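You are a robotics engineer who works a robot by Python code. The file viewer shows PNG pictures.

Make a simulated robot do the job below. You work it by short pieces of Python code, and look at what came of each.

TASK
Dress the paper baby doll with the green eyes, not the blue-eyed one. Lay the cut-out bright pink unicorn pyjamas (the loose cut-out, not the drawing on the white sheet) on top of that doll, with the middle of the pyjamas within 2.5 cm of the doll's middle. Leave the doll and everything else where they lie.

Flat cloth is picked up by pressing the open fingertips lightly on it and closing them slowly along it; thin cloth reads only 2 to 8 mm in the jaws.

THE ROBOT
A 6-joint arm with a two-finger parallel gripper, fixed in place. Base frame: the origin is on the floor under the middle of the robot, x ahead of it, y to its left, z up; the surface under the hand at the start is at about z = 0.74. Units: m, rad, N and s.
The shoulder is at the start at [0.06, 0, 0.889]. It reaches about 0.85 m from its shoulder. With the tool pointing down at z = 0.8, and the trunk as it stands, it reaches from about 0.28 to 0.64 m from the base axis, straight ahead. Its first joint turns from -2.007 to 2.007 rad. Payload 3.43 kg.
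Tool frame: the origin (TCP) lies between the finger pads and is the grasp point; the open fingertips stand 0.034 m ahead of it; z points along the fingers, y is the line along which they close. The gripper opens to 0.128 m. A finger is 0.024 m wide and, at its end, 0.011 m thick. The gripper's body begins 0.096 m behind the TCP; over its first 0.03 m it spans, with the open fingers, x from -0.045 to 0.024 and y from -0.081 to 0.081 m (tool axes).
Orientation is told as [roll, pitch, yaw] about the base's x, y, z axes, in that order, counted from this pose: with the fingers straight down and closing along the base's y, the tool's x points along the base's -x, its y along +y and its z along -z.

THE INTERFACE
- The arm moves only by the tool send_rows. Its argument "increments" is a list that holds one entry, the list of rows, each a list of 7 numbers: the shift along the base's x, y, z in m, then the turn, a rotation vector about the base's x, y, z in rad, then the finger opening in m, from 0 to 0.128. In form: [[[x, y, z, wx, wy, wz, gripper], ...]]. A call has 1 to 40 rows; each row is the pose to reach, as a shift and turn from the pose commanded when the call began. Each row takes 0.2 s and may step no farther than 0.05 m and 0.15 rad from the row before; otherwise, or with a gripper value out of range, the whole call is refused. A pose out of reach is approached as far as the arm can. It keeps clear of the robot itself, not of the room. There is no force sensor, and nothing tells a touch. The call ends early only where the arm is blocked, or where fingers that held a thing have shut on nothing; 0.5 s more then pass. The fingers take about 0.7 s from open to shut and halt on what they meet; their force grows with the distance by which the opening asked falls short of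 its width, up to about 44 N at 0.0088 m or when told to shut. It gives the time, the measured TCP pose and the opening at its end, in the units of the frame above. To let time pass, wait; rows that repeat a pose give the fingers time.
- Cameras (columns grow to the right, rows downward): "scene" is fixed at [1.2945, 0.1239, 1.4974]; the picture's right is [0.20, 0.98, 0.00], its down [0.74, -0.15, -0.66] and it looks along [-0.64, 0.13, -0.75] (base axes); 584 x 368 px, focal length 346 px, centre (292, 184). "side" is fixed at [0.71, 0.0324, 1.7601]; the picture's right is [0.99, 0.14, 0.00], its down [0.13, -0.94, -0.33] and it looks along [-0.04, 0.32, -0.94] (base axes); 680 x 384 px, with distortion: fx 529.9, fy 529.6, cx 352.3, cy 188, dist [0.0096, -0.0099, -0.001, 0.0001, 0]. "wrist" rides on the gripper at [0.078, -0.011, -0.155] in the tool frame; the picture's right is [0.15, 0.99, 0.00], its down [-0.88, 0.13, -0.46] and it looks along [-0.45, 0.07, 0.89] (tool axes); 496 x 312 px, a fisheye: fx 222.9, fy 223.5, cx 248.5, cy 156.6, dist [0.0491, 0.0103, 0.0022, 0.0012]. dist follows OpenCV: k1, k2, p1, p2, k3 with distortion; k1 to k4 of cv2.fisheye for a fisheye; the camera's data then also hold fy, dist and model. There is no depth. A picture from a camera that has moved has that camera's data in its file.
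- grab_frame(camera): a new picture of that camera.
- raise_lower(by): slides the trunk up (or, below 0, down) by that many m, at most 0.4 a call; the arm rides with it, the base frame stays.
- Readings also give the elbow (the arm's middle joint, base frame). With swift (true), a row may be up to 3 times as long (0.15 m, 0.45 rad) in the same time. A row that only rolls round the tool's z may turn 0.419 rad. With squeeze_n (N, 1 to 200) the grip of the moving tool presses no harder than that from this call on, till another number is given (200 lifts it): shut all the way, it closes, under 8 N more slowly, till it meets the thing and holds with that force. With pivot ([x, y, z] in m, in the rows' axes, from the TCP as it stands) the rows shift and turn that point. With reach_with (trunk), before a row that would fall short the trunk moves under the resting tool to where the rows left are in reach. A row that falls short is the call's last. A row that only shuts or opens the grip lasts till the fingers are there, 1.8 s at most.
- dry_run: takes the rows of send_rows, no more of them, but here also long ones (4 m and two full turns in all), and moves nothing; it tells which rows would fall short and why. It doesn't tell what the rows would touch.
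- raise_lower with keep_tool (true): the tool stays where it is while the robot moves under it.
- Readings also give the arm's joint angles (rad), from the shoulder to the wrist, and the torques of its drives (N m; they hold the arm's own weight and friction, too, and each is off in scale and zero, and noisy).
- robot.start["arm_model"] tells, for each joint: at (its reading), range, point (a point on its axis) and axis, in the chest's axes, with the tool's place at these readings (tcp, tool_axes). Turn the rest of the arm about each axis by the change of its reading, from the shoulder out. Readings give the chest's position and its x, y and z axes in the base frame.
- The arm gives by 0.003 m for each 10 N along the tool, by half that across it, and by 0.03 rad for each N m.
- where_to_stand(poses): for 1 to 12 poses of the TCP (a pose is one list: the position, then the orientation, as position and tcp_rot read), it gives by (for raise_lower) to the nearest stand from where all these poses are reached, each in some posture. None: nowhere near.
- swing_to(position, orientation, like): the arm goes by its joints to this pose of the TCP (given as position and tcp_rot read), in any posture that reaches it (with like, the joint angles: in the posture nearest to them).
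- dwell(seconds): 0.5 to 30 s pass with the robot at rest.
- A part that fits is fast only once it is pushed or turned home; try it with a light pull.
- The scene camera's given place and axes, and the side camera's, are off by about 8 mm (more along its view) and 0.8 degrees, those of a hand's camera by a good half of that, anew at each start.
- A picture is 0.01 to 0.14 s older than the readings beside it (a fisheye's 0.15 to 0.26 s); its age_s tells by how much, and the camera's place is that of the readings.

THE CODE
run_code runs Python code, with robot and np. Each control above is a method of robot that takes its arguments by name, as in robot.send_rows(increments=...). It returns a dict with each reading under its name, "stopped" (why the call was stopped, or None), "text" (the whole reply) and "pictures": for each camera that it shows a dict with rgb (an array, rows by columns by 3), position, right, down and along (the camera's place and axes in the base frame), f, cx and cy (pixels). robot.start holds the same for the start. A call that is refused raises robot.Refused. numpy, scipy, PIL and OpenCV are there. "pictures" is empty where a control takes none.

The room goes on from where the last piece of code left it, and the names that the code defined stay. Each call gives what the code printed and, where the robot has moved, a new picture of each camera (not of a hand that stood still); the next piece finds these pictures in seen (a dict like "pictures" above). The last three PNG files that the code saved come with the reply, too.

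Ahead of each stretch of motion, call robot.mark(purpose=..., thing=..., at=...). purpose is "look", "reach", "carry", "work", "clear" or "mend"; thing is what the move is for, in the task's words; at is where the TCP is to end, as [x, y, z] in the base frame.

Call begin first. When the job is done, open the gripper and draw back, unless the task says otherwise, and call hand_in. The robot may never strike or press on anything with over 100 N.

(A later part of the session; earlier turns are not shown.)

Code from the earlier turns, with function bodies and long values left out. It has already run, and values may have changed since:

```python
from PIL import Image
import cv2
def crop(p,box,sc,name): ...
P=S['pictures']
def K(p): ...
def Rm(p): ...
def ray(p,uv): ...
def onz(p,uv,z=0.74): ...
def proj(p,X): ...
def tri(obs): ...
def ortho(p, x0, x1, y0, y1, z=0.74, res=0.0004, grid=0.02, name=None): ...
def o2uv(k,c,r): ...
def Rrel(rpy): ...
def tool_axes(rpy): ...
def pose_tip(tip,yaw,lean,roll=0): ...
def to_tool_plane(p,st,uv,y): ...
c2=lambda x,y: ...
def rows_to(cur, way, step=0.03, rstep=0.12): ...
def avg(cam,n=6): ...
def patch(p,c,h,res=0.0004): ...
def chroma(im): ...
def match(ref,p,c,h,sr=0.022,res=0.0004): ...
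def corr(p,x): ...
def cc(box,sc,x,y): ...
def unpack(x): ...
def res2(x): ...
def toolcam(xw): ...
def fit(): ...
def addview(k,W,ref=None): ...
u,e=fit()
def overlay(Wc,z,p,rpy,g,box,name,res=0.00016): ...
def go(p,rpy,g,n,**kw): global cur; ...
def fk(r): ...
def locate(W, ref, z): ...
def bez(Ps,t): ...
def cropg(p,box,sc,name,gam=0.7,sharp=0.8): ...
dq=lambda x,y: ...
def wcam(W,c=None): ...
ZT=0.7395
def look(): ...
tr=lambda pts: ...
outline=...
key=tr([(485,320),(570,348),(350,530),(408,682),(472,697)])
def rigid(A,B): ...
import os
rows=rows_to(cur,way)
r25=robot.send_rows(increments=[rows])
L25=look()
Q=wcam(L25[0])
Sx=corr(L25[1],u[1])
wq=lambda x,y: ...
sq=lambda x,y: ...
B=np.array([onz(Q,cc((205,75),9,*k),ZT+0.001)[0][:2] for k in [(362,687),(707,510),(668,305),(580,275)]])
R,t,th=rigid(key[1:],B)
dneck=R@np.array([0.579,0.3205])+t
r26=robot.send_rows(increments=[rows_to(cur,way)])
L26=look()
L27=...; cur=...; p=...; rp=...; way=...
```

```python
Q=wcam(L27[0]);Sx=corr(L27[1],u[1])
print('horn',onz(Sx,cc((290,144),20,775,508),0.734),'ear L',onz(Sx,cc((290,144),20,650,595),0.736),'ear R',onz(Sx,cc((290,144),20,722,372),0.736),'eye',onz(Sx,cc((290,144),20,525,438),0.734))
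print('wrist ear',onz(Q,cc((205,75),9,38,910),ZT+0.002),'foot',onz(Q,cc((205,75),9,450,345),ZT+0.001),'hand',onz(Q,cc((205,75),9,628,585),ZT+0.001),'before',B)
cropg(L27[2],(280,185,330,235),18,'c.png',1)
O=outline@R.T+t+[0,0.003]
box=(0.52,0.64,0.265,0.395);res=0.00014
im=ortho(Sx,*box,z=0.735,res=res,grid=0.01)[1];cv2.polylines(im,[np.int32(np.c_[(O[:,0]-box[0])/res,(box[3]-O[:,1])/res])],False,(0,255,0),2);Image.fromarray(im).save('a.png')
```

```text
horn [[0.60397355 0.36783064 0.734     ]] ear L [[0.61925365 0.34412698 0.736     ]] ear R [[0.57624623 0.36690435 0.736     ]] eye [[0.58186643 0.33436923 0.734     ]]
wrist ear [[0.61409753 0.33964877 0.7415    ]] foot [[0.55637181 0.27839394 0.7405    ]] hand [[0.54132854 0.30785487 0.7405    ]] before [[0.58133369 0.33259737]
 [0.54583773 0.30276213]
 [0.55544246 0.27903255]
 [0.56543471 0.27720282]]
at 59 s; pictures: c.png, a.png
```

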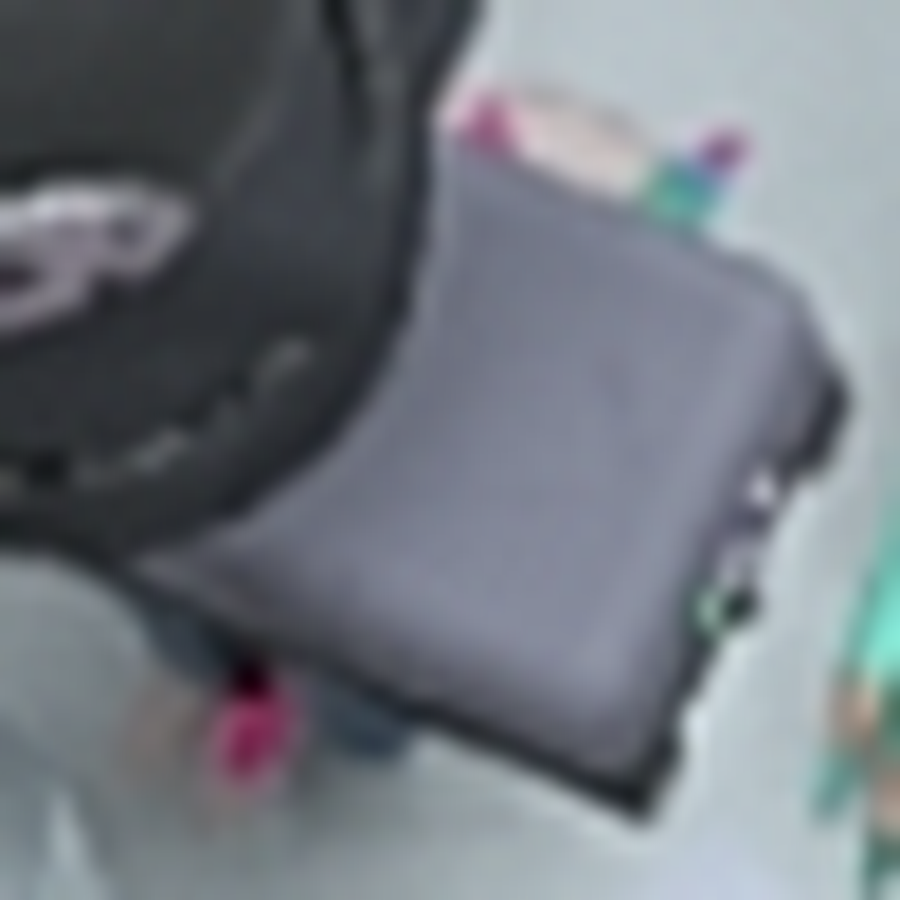

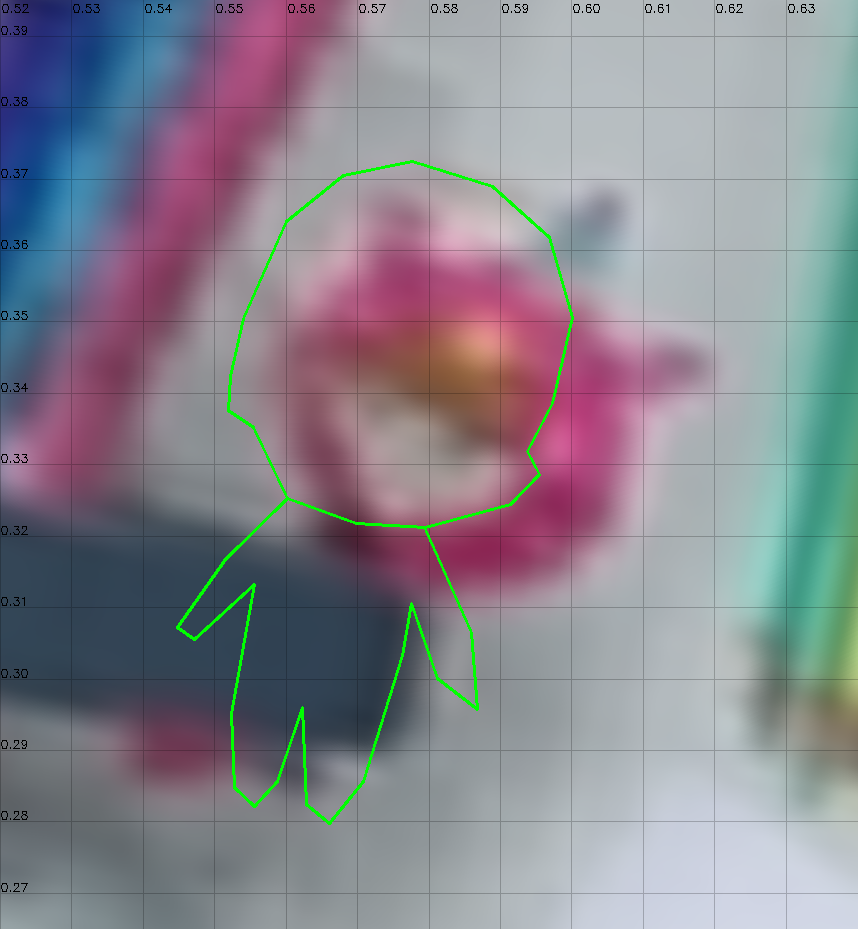

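```python
robot.mark(purpose='mend',thing='cut-out bright pink unicorn pyjamas',at=[float(v) for v in pose_tip([0.568,0.306,0.741],73,1.5)[0]])
way=[]
for tip,yw,ln,g in [([0.567,0.3025,0.747],73,4,0.014),([0.567,0.3025,0.748],73,4,0.022),([0.567,0.3025,0.754],73,3.5,0.022),([0.5673,0.3035,0.762],73,2.5,0.022),([0.568,0.306,0.767],73,1.5,0.022)]:
    p,rp=pose_tip(tip,yw,ln);way.append((p,rp,g,1))
r28=robot.send_rows(increments=[rows_to(cur,way)]);print(r28['text']);cur=way[-1][:3];print(fk(r28),cur[0])
def look():
    avg('wrist',4)
    W=avg('wrist',6);cropg(W,(200,85,295,195),9,'a.png')
    SC=avg('scene',8);cropg(SC,(290,144,338,180),20,'b.png',1)
    SD=avg('side',8);cropg(SD,(280,185,330,237),18,'c.png',1)
    return W,SC,SD
L28=look()
p,rp=pose_tip([0.568,0.306,0.749],73,1.5)
overlay(wcam(L28[0]),ZT+0.018,p,rp,0.0,(0.52,0.64,0.265,0.39),'c.png',res=0.00014)
```

```text
time_s: 60.5
position: [0.5682, 0.3049, 0.8017]
tcp_rot: [0.001, -0.03, 1.278]
gripper_width: 0.0219
joint angles: [-0.531, 1.161, 0.0, 0.7, 0.021, 1.258, -0.752]
joint torques: [-0.3, -13.93, 0.23, -4.79, 0.12, 0.02, -0.07]
elbow: [0.3055, 0.1459, 1.106]
joints allow a turn about the tool's z of: [3.665, -2.269]
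trunk travel left (down, up): [-0.699, 0.291]
chest position: [-0.0002, -0.0006, 1.0198]
chest axes: [[1.0, 0.0, 0.0001], [0.0, 1.0, 0.0001], [-0.0001, -0.0001, 1.0]]
[0.56801975 0.30365989 0.80200551] [0.56773978 0.30514887 0.80098835]
at 61 s; pictures: scene, wrist, side, a.png, b.png, c.png
```

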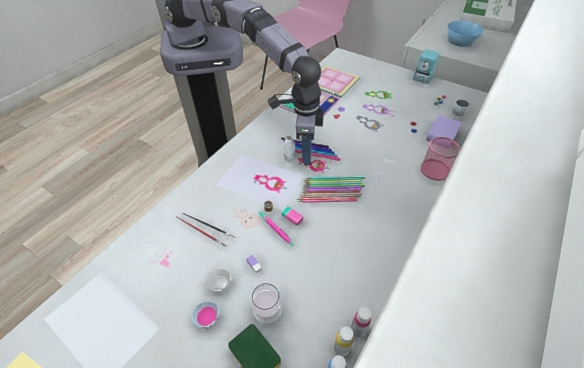

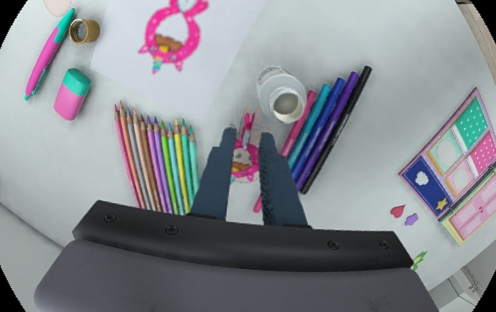

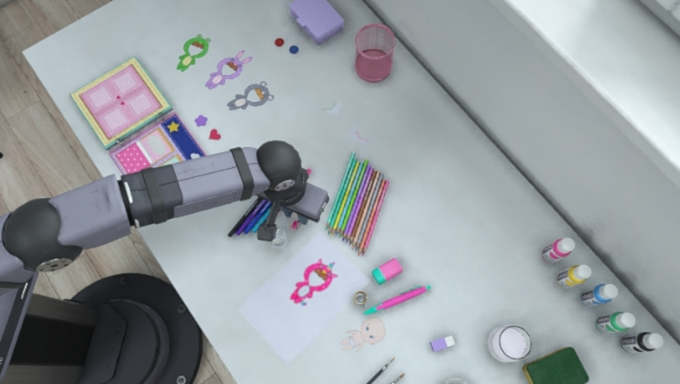

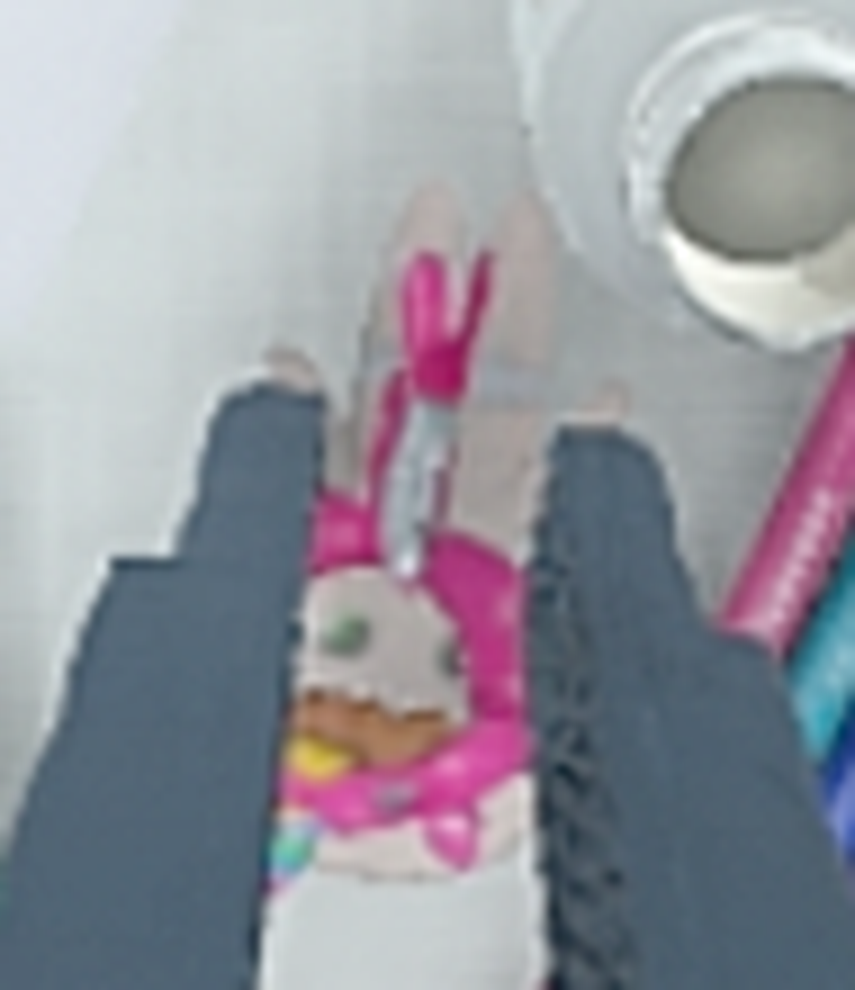

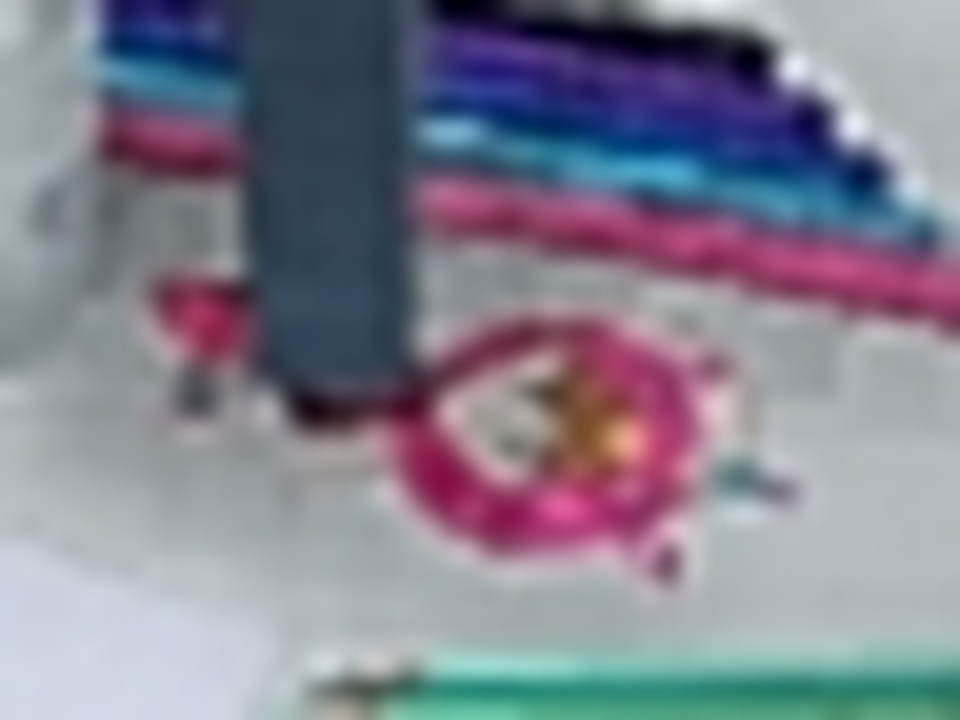

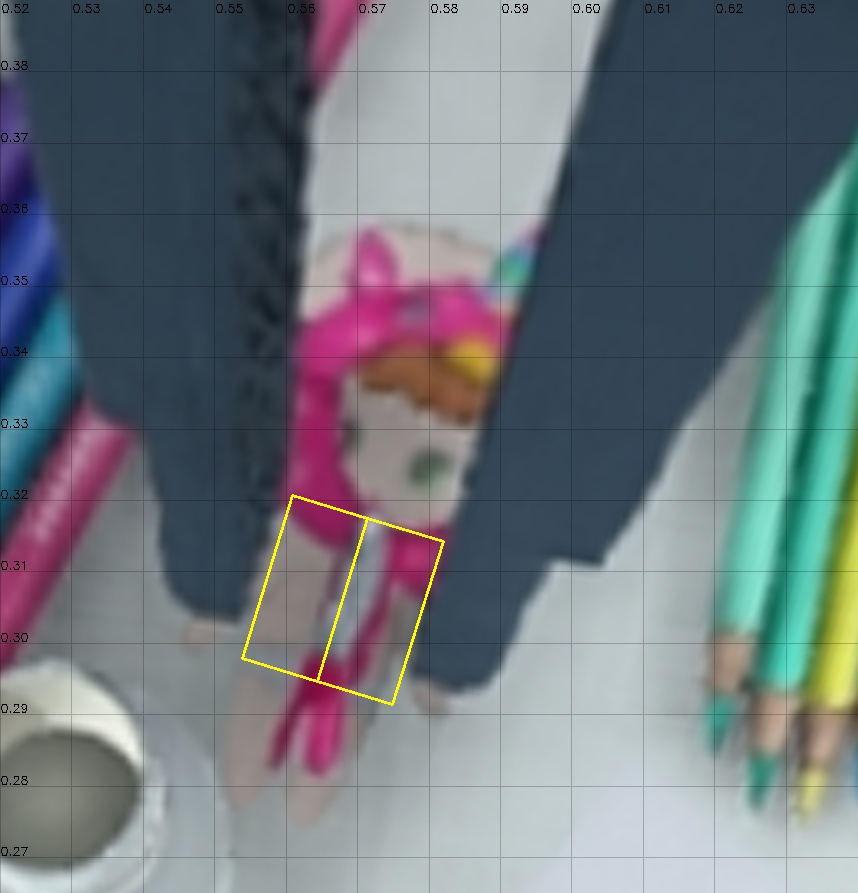

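```python
way=[]
for tip,yw,g in [([0.568,0.3055,0.767],72,0.008),([0.568,0.305,0.766],71,0.0),([0.568,0.3045,0.7645],70,0.0),([0.568,0.3045,0.762],70,0.0),([0.568,0.3045,0.7595],70,0.0),([0.568,0.3045,0.757],70,0.0),([0.568,0.3045,0.7545],70,0.0)]:
    p,rp=pose_tip(tip,yw,1.5);way.append((p,rp,g,1))
r29=robot.send_rows(increments=[rows_to(cur,way)]);print(r29['text']);cur=way[-1][:3];print(fk(r29),cur[0])
L29=look()
```

```text
time_s: 62.2
position: [0.5677, 0.3044, 0.7877]
tcp_rot: [0.0, -0.029, 1.227]
gripper_width: 0.0001
joint angles: [-0.531, 1.176, 0.0, 0.714, 0.021, 1.229, -0.702]
joint torques: [-0.1, -13.89, 0.14, -4.6, 0.03, -0.17, 0.03]
elbow: [0.3107, 0.1448, 1.1008]
joints allow a turn about the tool's z of: [3.665, -2.269]
trunk travel left (down, up): [-0.699, 0.291]
chest position: [-0.0001, -0.0005, 1.0198]
chest axes: [[1.0, 0.0, 0.0], [0.0, 1.0, 0.0], [0.0, 0.0, 1.0]]
[0.56779442 0.30351264 0.78901514] [0.5676956  0.30366366 0.78848835]
at 62 s; pictures: scene, wrist, side, a.png, b.png, c.png
```

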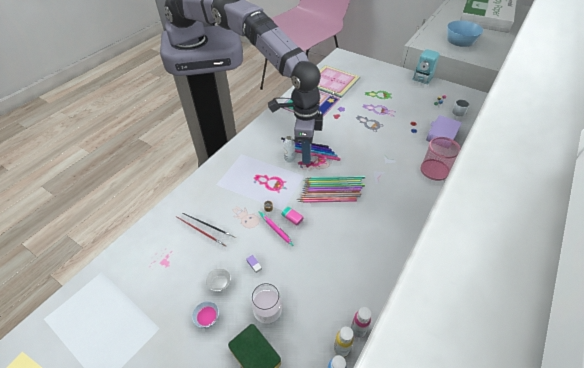

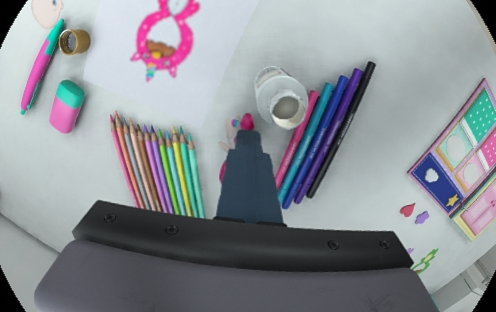

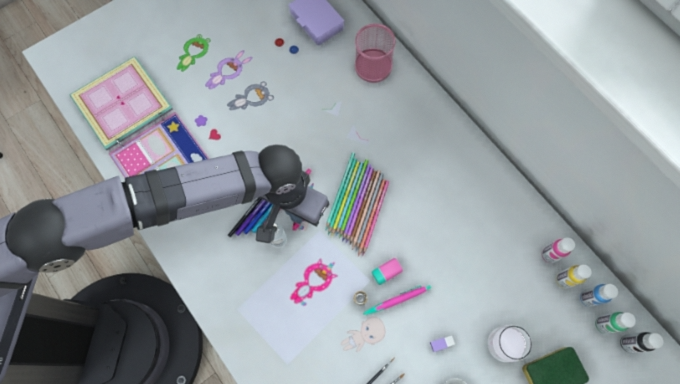

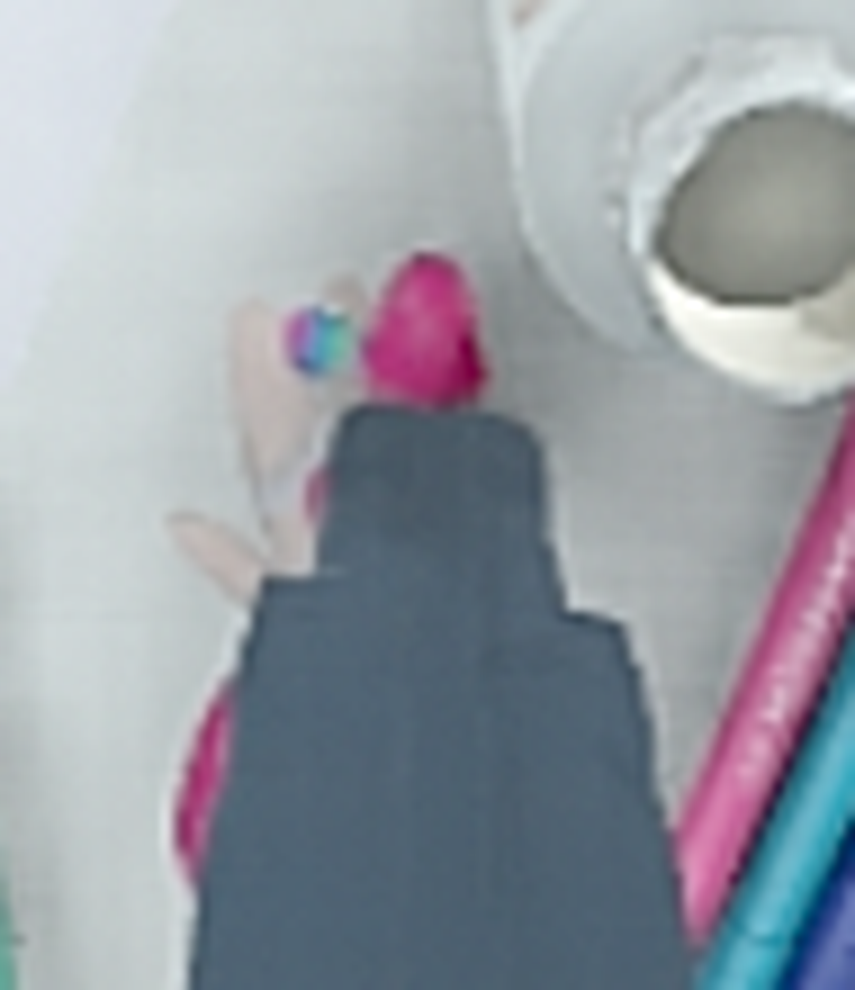

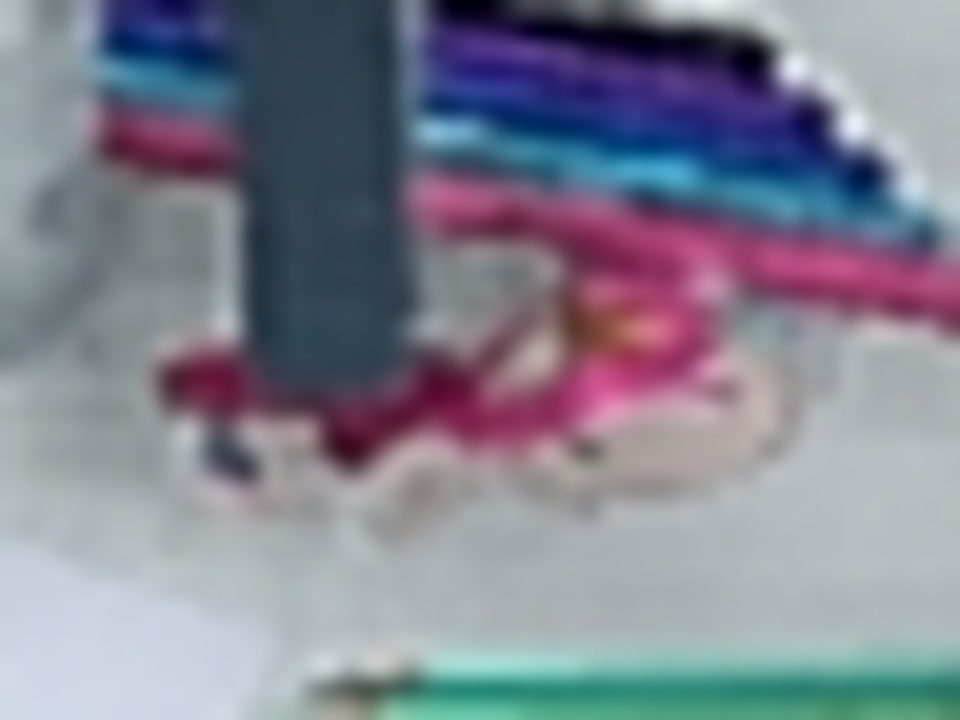

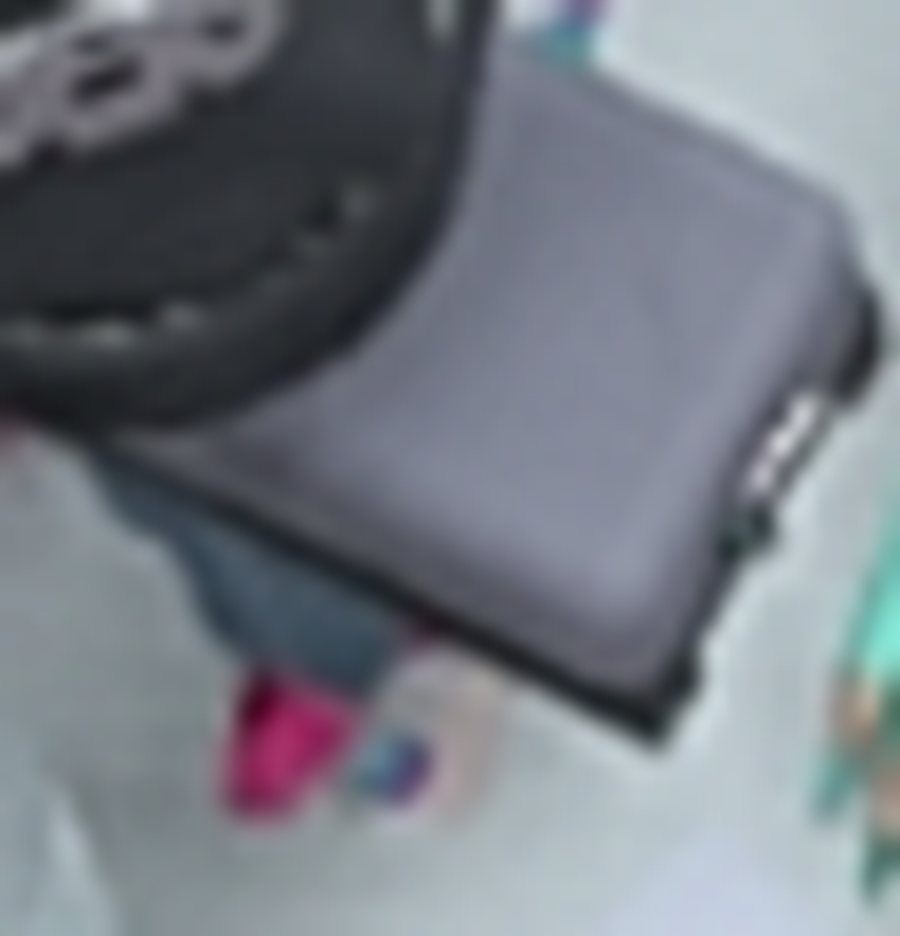

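```python
way=[]
for tip,yw,ln,g in [([0.570,0.304,0.757],70,1.5,0.0),([0.573,0.3035,0.760],71,2,0.0),([0.576,0.304,0.7645],72,3,0.0),([0.578,0.308,0.771],73,4,0.004),([0.580,0.317,0.773],74,5.5,0.0125),([0.582,0.327,0.771],75,7,0.0125)]:
    p,rp=pose_tip(tip,yw,ln);way.append((p,rp,g,1))
robot.mark(purpose='mend',thing='cut-out bright pink unicorn pyjamas',at=[float(v) for v in way[-1][0]])
print([round(float(np.linalg.norm(p-0.251*tool_axes(rp)[:,2]-[0.06,0,1.019])),4) for p,rp,_,_ in way])
r30=robot.send_rows(increments=[rows_to(cur,way)]);print(r30['text']);cur=way[-1][:3];print(fk(r30),cur[0])
def look():
    avg('wrist',4)
    W=avg('wrist',6);cropg(W,(200,72,295,182),9,'a.png')
    SC=avg('scene',8);cropg(SC,(290,144,338,180),20,'b.png',1)
    SD=avg('side',8);cropg(SD,(280,185,330,237),18,'c.png',1)
    return W,SC,SD
L30=look()
```

```text
[0.5884, 0.5891, 0.5886, 0.5892, 0.5904, 0.592]
time_s: 63.9
position: [0.5806, 0.3226, 0.8059]
tcp_rot: [0.002, -0.121, 1.311]
gripper_width: 0.0129
joint angles: [-0.52, 1.201, 0.0, 0.618, 0.093, 1.241, -0.819]
joint torques: [-0.72, -14.39, 0.04, -5.07, 0.19, -0.03, 0.05]
elbow: [0.3121, 0.1432, 1.0925]
joints allow a turn about the tool's z of: [3.84, -2.094]
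trunk travel left (down, up): [-0.699, 0.291]
chest position: [-0.0002, -0.0006, 1.0198]
chest axes: [[1.0, 0.0, 0.0001], [0.0, 1.0, 0.0001], [-0.0001, -0.0001, 1.0]]
[0.58040823 0.32287824 0.80484607] [0.58092757 0.32299763 0.80474657]
at 64 s; pictures: scene, wrist, side, a.png, b.png, c.png
```

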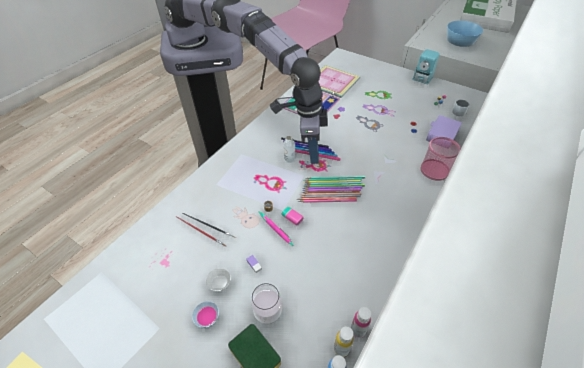

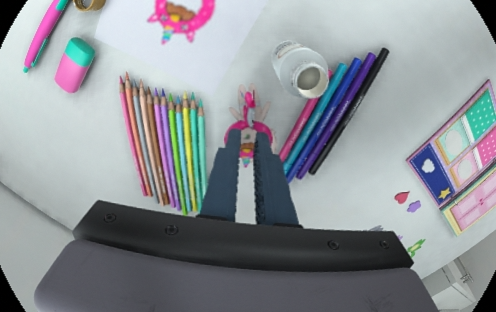

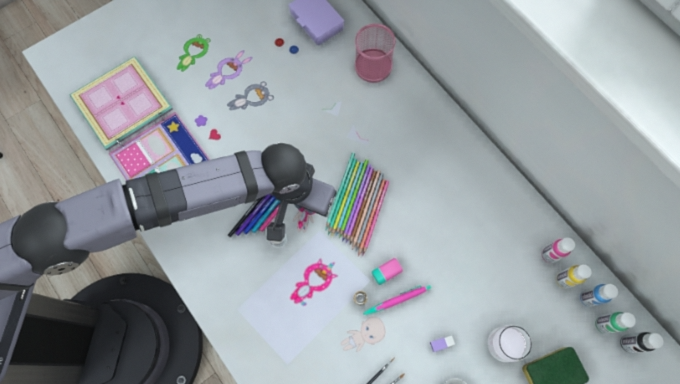

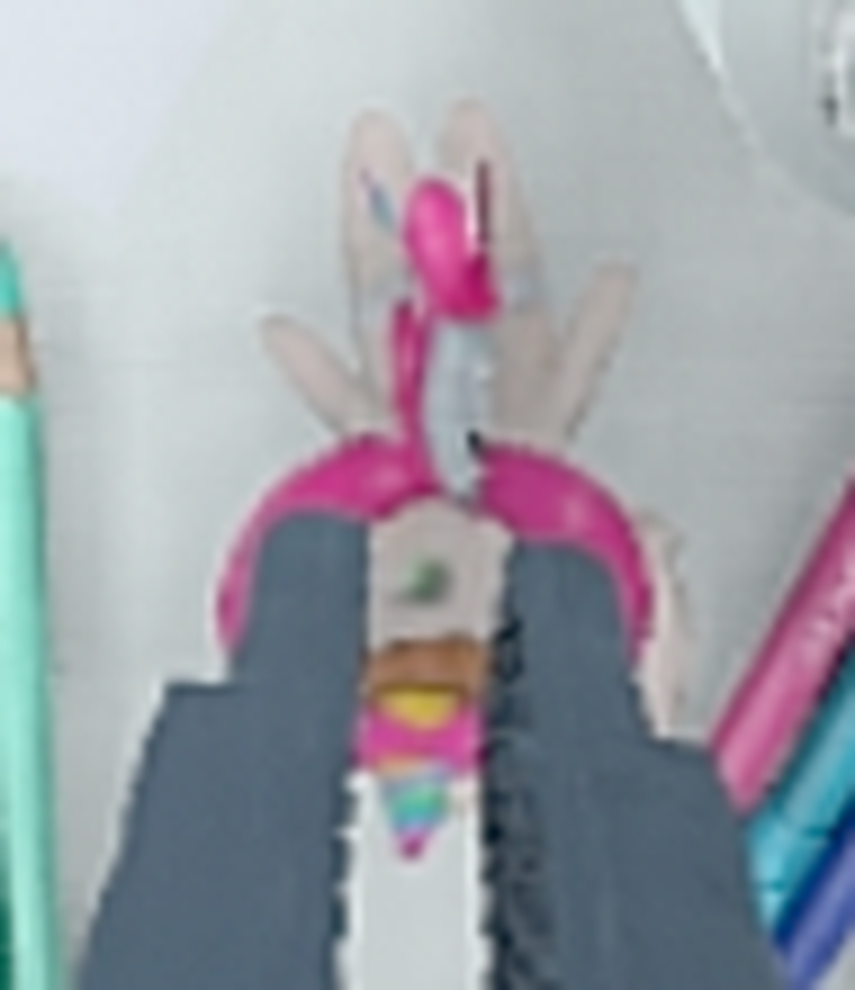

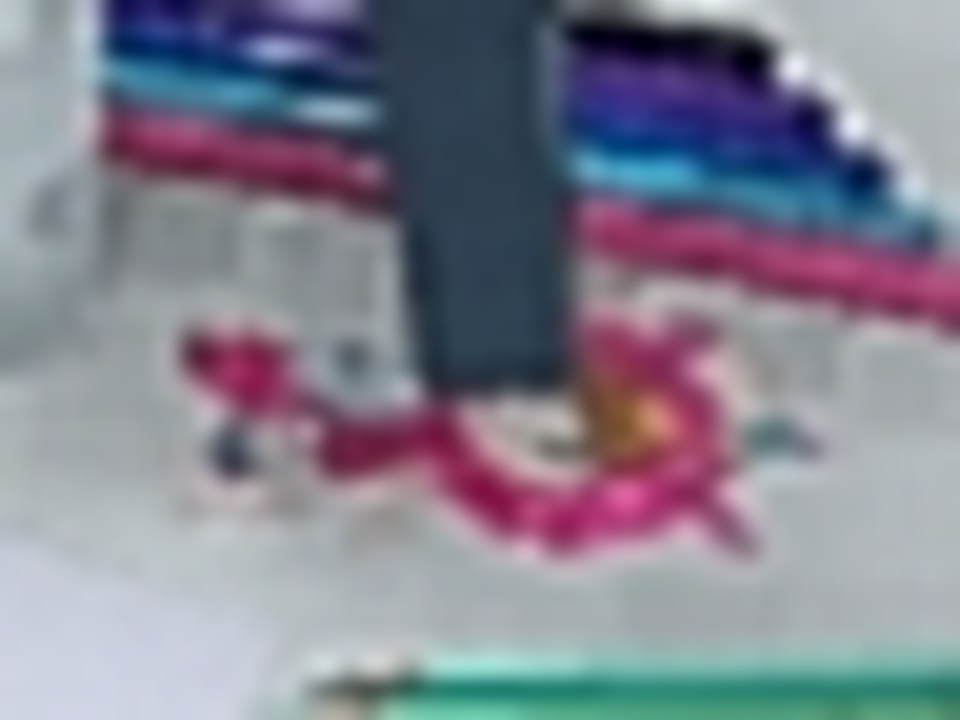

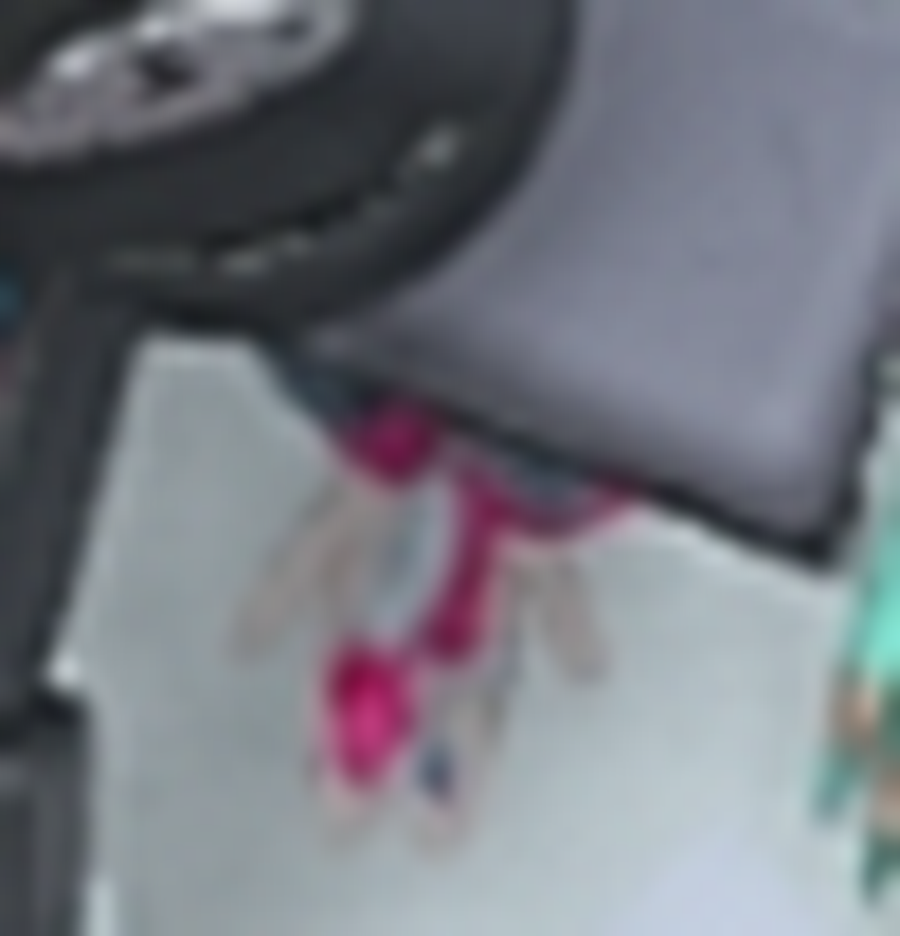

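```python
Q=wcam(L30[0])
B=np.array([onz(Q,cc((200,72),9,*k),ZT+0.001)[0][:2] for k in [(425,578),(627,265),(468,100),(372,108)]])
R,t,th=rigid(key[1:],B);print(np.degrees(th),(outline@R.T+t).mean(0)-outline.mean(0),np.round(key[1:]@R.T+t-B,4).tolist())
print('neck',R@np.array([0.579,0.3205])+t)
print('ring corners',np.round(onz(Q,[cc((200,72),9,368,437),cc((200,72),9,505,443),cc((200,72),9,218,605),cc((200,72),9,652,605),cc((200,72),9,412,855),cc((200,72),9,425,710)],ZT+0.003),4))
p,rp=pose_tip([0.5812,0.3290,0.742],77,7)
print(np.linalg.norm(p-0.251*tool_axes(rp)[:,2]-[0.06,0,1.019]))
box=(0.535,0.63,0.27,0.385);res=0.00012
overlay(Q,ZT+0.003,p,rp,0.012,box,'a.png',res=res);im=np.array(Image.open('a.png'))
O=outline@R.T+t
cv2.polylines(im,[np.int32(np.c_[(O[:,0]-box[0])/res,(box[3]-O[:,1])/res])],False,(0,255,0),2);Image.fromarray(im).save('a.png')
```

```text
14.437962119016738 [-0.00285848  0.00176009] [[0.0, 0.0006], [0.0, 0.0002], [-0.0002, -0.0006], [0.0001, -0.0001]]
neck [0.57589267 0.32193583]
ring corners [[0.5883 0.3179 0.7425]
 [0.5729 0.3204 0.7425]
 [0.6091 0.3376 0.7425]
 [0.5576 0.3432 0.7425]
 [0.5907 0.3768 0.7425]
 [0.5863 0.355  0.7425]]
0.5922148855201955
at 64 s; pictures: a.png
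```

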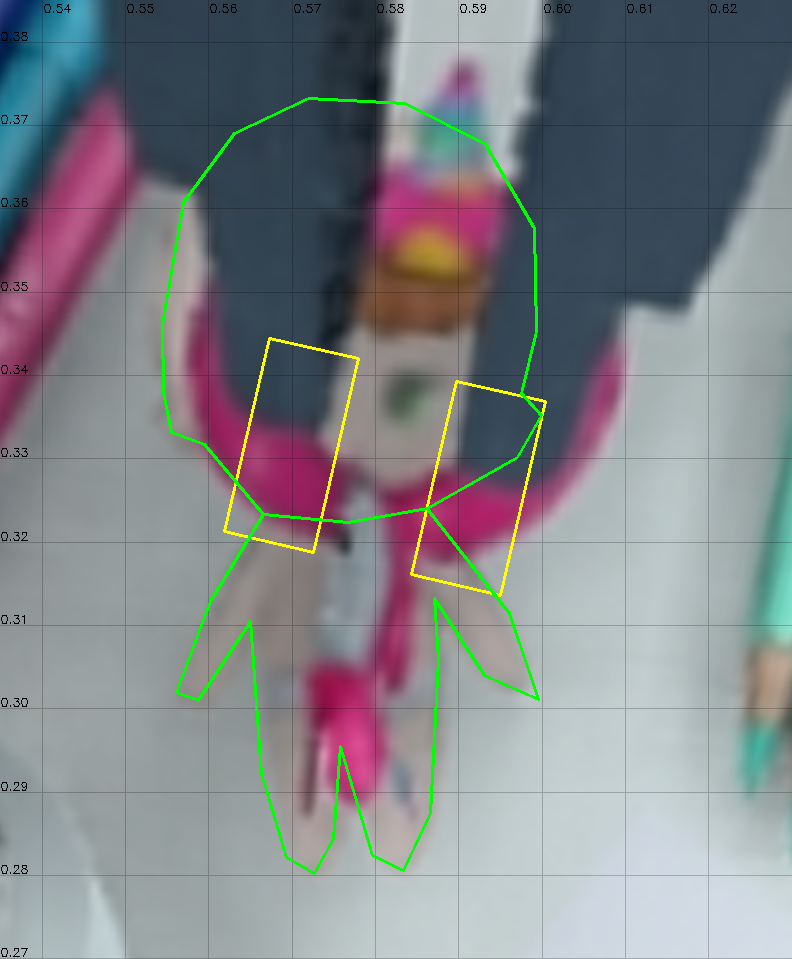

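```python
way=[]
for tip,yw,g in [([0.5823,0.331,0.766],78,0.0125),([0.5825,0.3336,0.759],80,0.0125),([0.5825,0.3336,0.753],80,0.0125),([0.5825,0.3336,0.748],80,0.0125),([0.5825,0.3336,0.743],80,0.0125),([0.5825,0.3336,0.738],80,0.0125),([0.5825,0.3336,0.7345],80,0.0125),([0.5825,0.3336,0.7345],80,0.0158),([0.5825,0.3336,0.7345],80,0.0191),([0.5825,0.3336,0.7345],80,0.0224)]:
    p,rp=pose_tip(tip,yw,7.3,roll=0.3);way.append((p,rp,g,1))
robot.mark(purpose='mend',thing='cut-out bright pink unicorn pyjamas',at=[float(v) for v in way[-1][0]+[0,0,0.007]])
print([round(float(np.linalg.norm(p-0.251*tool_axes(rp)[:,2]-[0.06,0,1.019])),4) for p,rp,_,_ in way])
r31=robot.send_rows(increments=[rows_to(cur,way)]);print(r31['text']);cur=way[-1][:3];print(fk(r31),cur[0])
L31=look()
```

```text
[0.5954, 0.5976, 0.5974, 0.5973, 0.5972, 0.5972, 0.5972, 0.5972, 0.5972, 0.5972]
time_s: 65.9
position: [0.5845, 0.3289, 0.7764]
tcp_rot: [0.002, -0.136, 1.397]
gripper_width: 0.0217
joint angles: [-0.52, 1.304, 0.0, 0.511, 0.11, 1.244, -0.909]
joint torques: [-0.95, -7.98, 0.13, -0.97, 0.18, 0.58, 0.01]
elbow: [0.3169, 0.1478, 1.0668]
joints allow a turn about the tool's z of: [3.84, -2.094]
trunk travel left (down, up): [-0.699, 0.291]
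chest position: [-0.0001, 0.0004, 1.0201]
chest axes: [[1.0, 0.0, 0.0008], [0.0, 1.0, 0.0007], [-0.0008, -0.0007, 1.0]]
[0.58427633 0.3306933  0.77660253] [0.58192513 0.32931458 0.76822395]
at 66 s; pictures: scene, wrist, side, a.png, b.png, c.png
```

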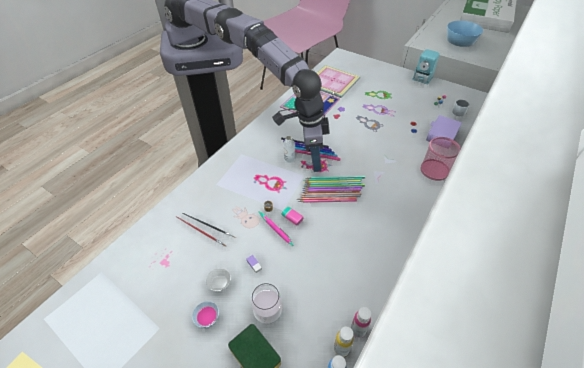

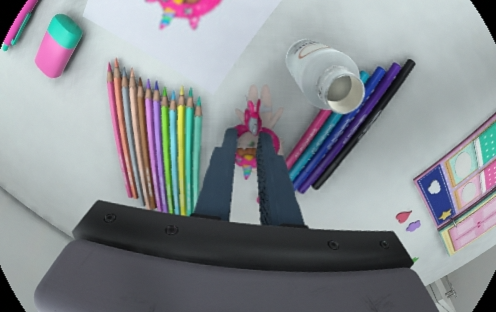

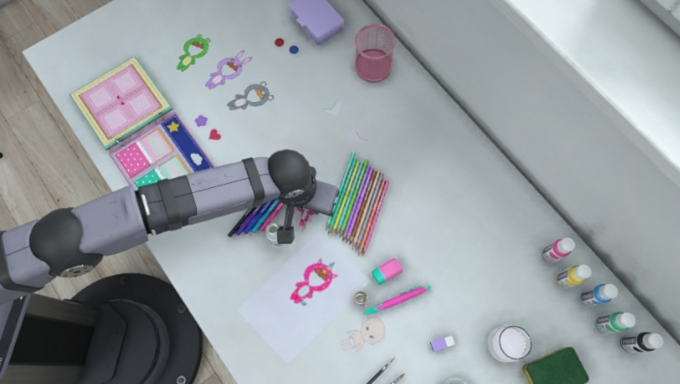

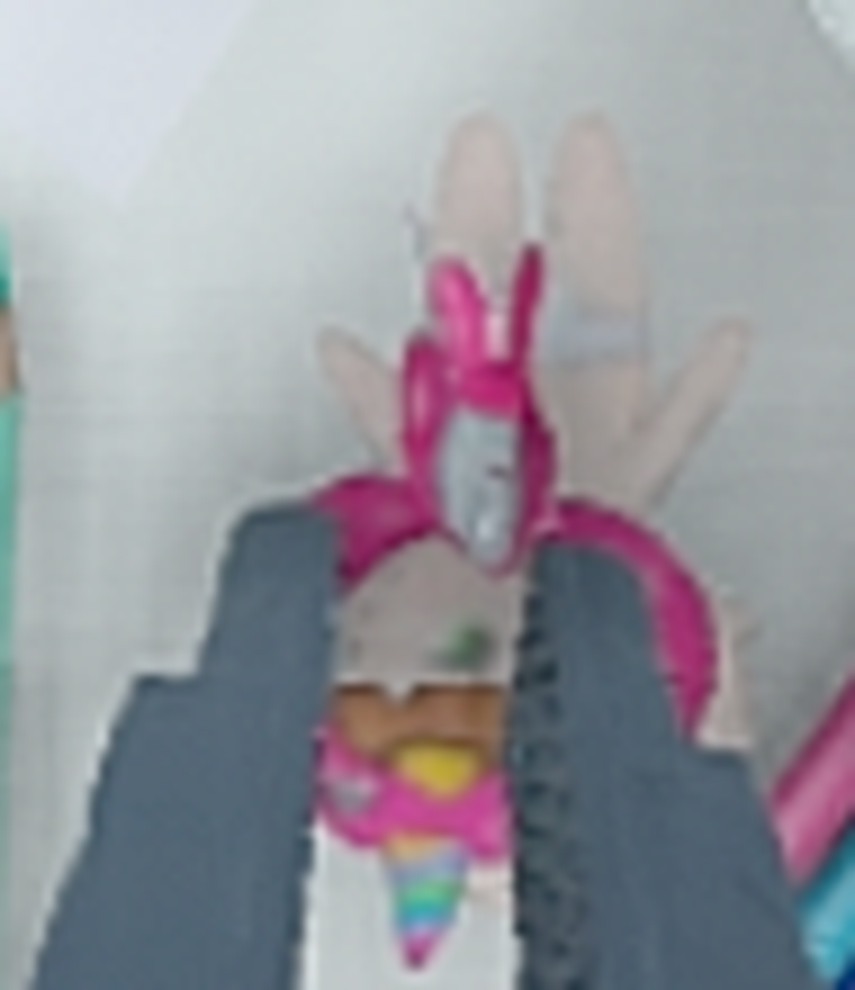

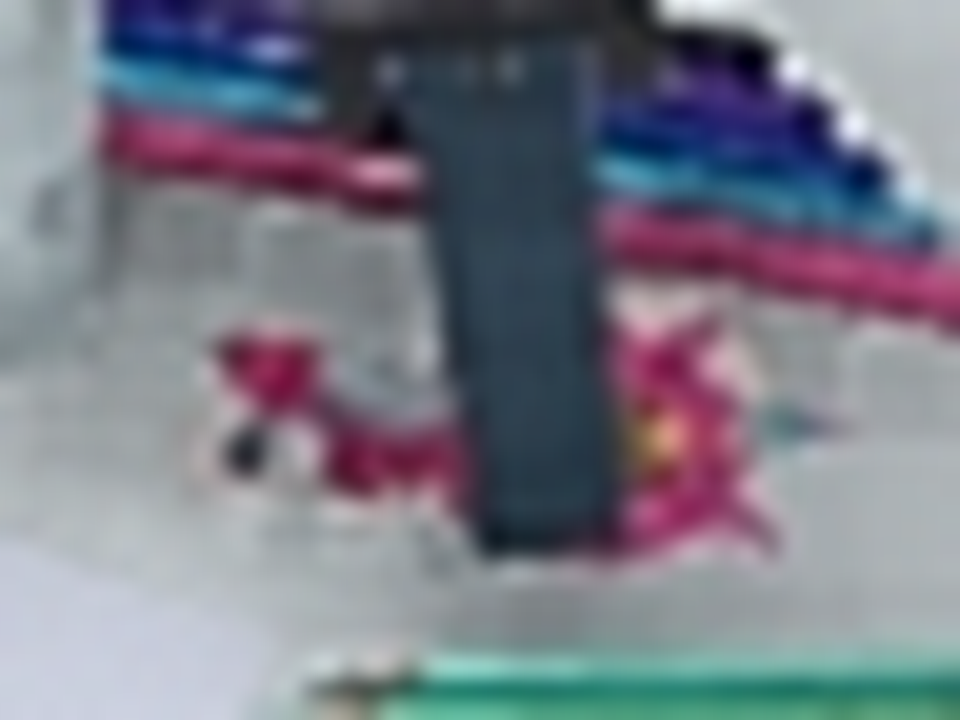

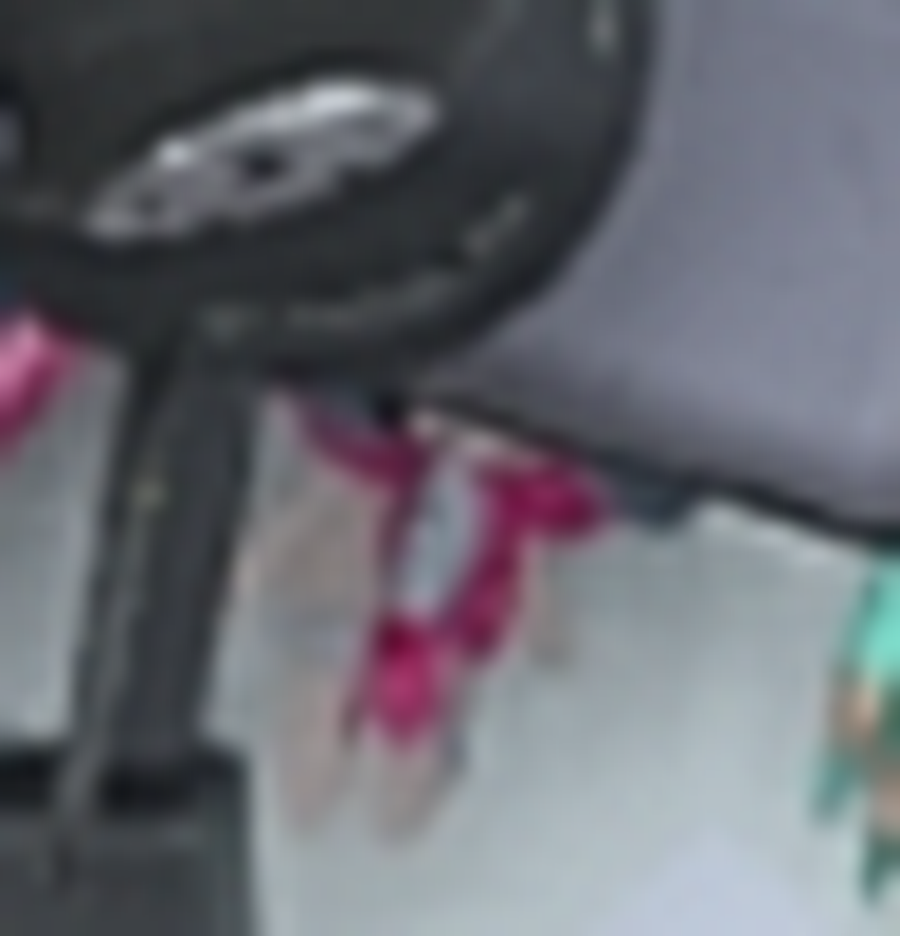

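```python
c_act=(np.array([0.5845,0.3295,0.7762]),[0.002,-0.134,1.397],0.022)
Q=wcam(L31[0],c_act)
B=np.array([onz(Q,cc((200,72),9,*k),ZT+0.001)[0][:2] for k in [(465,645),(742,320),(588,112),(483,112)]])
R,t,th=rigid(key[1:],B);cn=(outline@R.T+t).mean(0);print(np.degrees(th),cn-outline.mean(0))
rot=-np.clip(th,0,np.radians(12))*0.85
tip0=np.array([0.5825,0.3336]);Rz=np.array([[np.cos(rot),-np.sin(rot)],[np.sin(rot),np.cos(rot)]])
sh=np.clip((outline.mean(0)-cn)*0.7,-0.004,0.004)
tip1=cn+sh+Rz@(tip0-cn);y1=80+np.degrees(rot);print(tip1,y1)
way=[]
for s,z in [(0.0,0.738),(0.25,0.739),(0.55,0.739),(0.8,0.739),(1,0.739)]:
    p,rp=pose_tip(list(tip0+(tip1-tip0)*s)+[z],80+(y1-80)*s,7.3,roll=0.3*(1-s));way.append((p,rp,0.0224,1))
print([round(float(np.linalg.norm(p-0.251*tool_axes(rp)[:,2]-[0.06,0,1.019])),4) for p,rp,_,_ in way])
r32=robot.send_rows(increments=[rows_to(cur,way)]);print(r32['text']);cur=way[-1][:3]
if r32['stopped'] is None:
    a=np.r_[tip1,0.739];way=[]
    for dz in(0.007,0.018,0.034):
        p,rp=pose_tip(a+[0,0,dz],y1,7.3);way.append((p,rp,0.0224,1))
    N=8
    for i in range(1,N+1):
        s=1-(1-i/N)**1.3
        tip=bez([a+[0,0,0.034],a+[-0.005,0,0.085],a+[-0.05,0.01,0.13],[0.47,0.35,0.885]],s)
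        p,rp=pose_tip(tip,y1+(45-y1)*s*s,7.3);way.append((p,rp,float(0.0224+(0.09-0.0224)*s),1))
    rows=rows_to(cur,way);d=robot.dry_run(increments=[rows]);print(d['text'])
    if 'every row' in d['text']:
        robot.mark(purpose='clear',thing='cut-out bright pink unicorn pyjamas',at=[float(v) for v in way[-1][0]])
        r33=robot.send_rows(increments=[rows]);print(r33['text']);cur=way[-1][:3]
        SDe=avg('side',8);SCe=avg('scene',8);We=avg('wrist',8)
        cropg({'rgb':np.hstack([P['side']['rgb'][160:260,255:345],SDe['rgb'][160:260,255:345]])},(0,0,180,100),8,'a.png',1)
        cropg(SCe,(290,144,338,180),20,'b.png',1)
        uv=proj(We,[0.583,0.33,0.74])[0].astype(int);cropg(We,(uv[0]-45,uv[1]-45,uv[0]+45,uv[1]+45),10,'c.png',1)
```

```text
13.147314691603855 [-0.00613281  0.00158939]
[0.58860704 0.33078623] 69.8
[0.5972, 0.5966, 0.596, 0.5956, 0.5954]
time_s: 67.2
position: [0.5882, 0.3269, 0.7753]
tcp_rot: [0.004, -0.136, 1.225]
gripper_width: 0.0223
joint angles: [-0.518, 1.285, 0.0, 0.55, 0.098, 1.21, -0.737]
joint torques: [0.74, -11.18, 0.26, -3.13, -0.24, -0.35, 0.0]
elbow: [0.3145, 0.1454, 1.0667]
joints allow a turn about the tool's z of: [3.665, -2.269]
trunk travel left (down, up): [-0.699, 0.291]
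chest position: [-0.0002, 0.0007, 1.0201]
chest axes: [[1.0, 0.0, 0.0009], [0.0, 1.0, 0.0005], [-0.0009, -0.0005, 1.0]]
every row is in reach
time_s: 69.8
position: [0.4666, 0.3454, 0.9188]
tcp_rot: [-0.002, -0.134, 0.788]
gripper_width: 0.0904
joint angles: [-0.7, 0.635, 0.0, 1.285, 0.01, 1.087, -0.091]
joint torques: [-0.07, -11.36, 0.37, -5.45, 0.18, 0.03, -0.11]
elbow: [0.2173, 0.1324, 1.2358]
joints allow a turn about the tool's z of: [2.967, -2.793]
trunk travel left (down, up): [-0.699, 0.291]
chest position: [0.0003, -0.0007, 1.0192]
chest axes: [[1.0, 0.0, -0.0002], [0.0, 1.0, 0.0], [0.0002, 0.0, 1.0]]
at 70 s; pictures: scene, wrist, side, a.png, b.png, c.png
```

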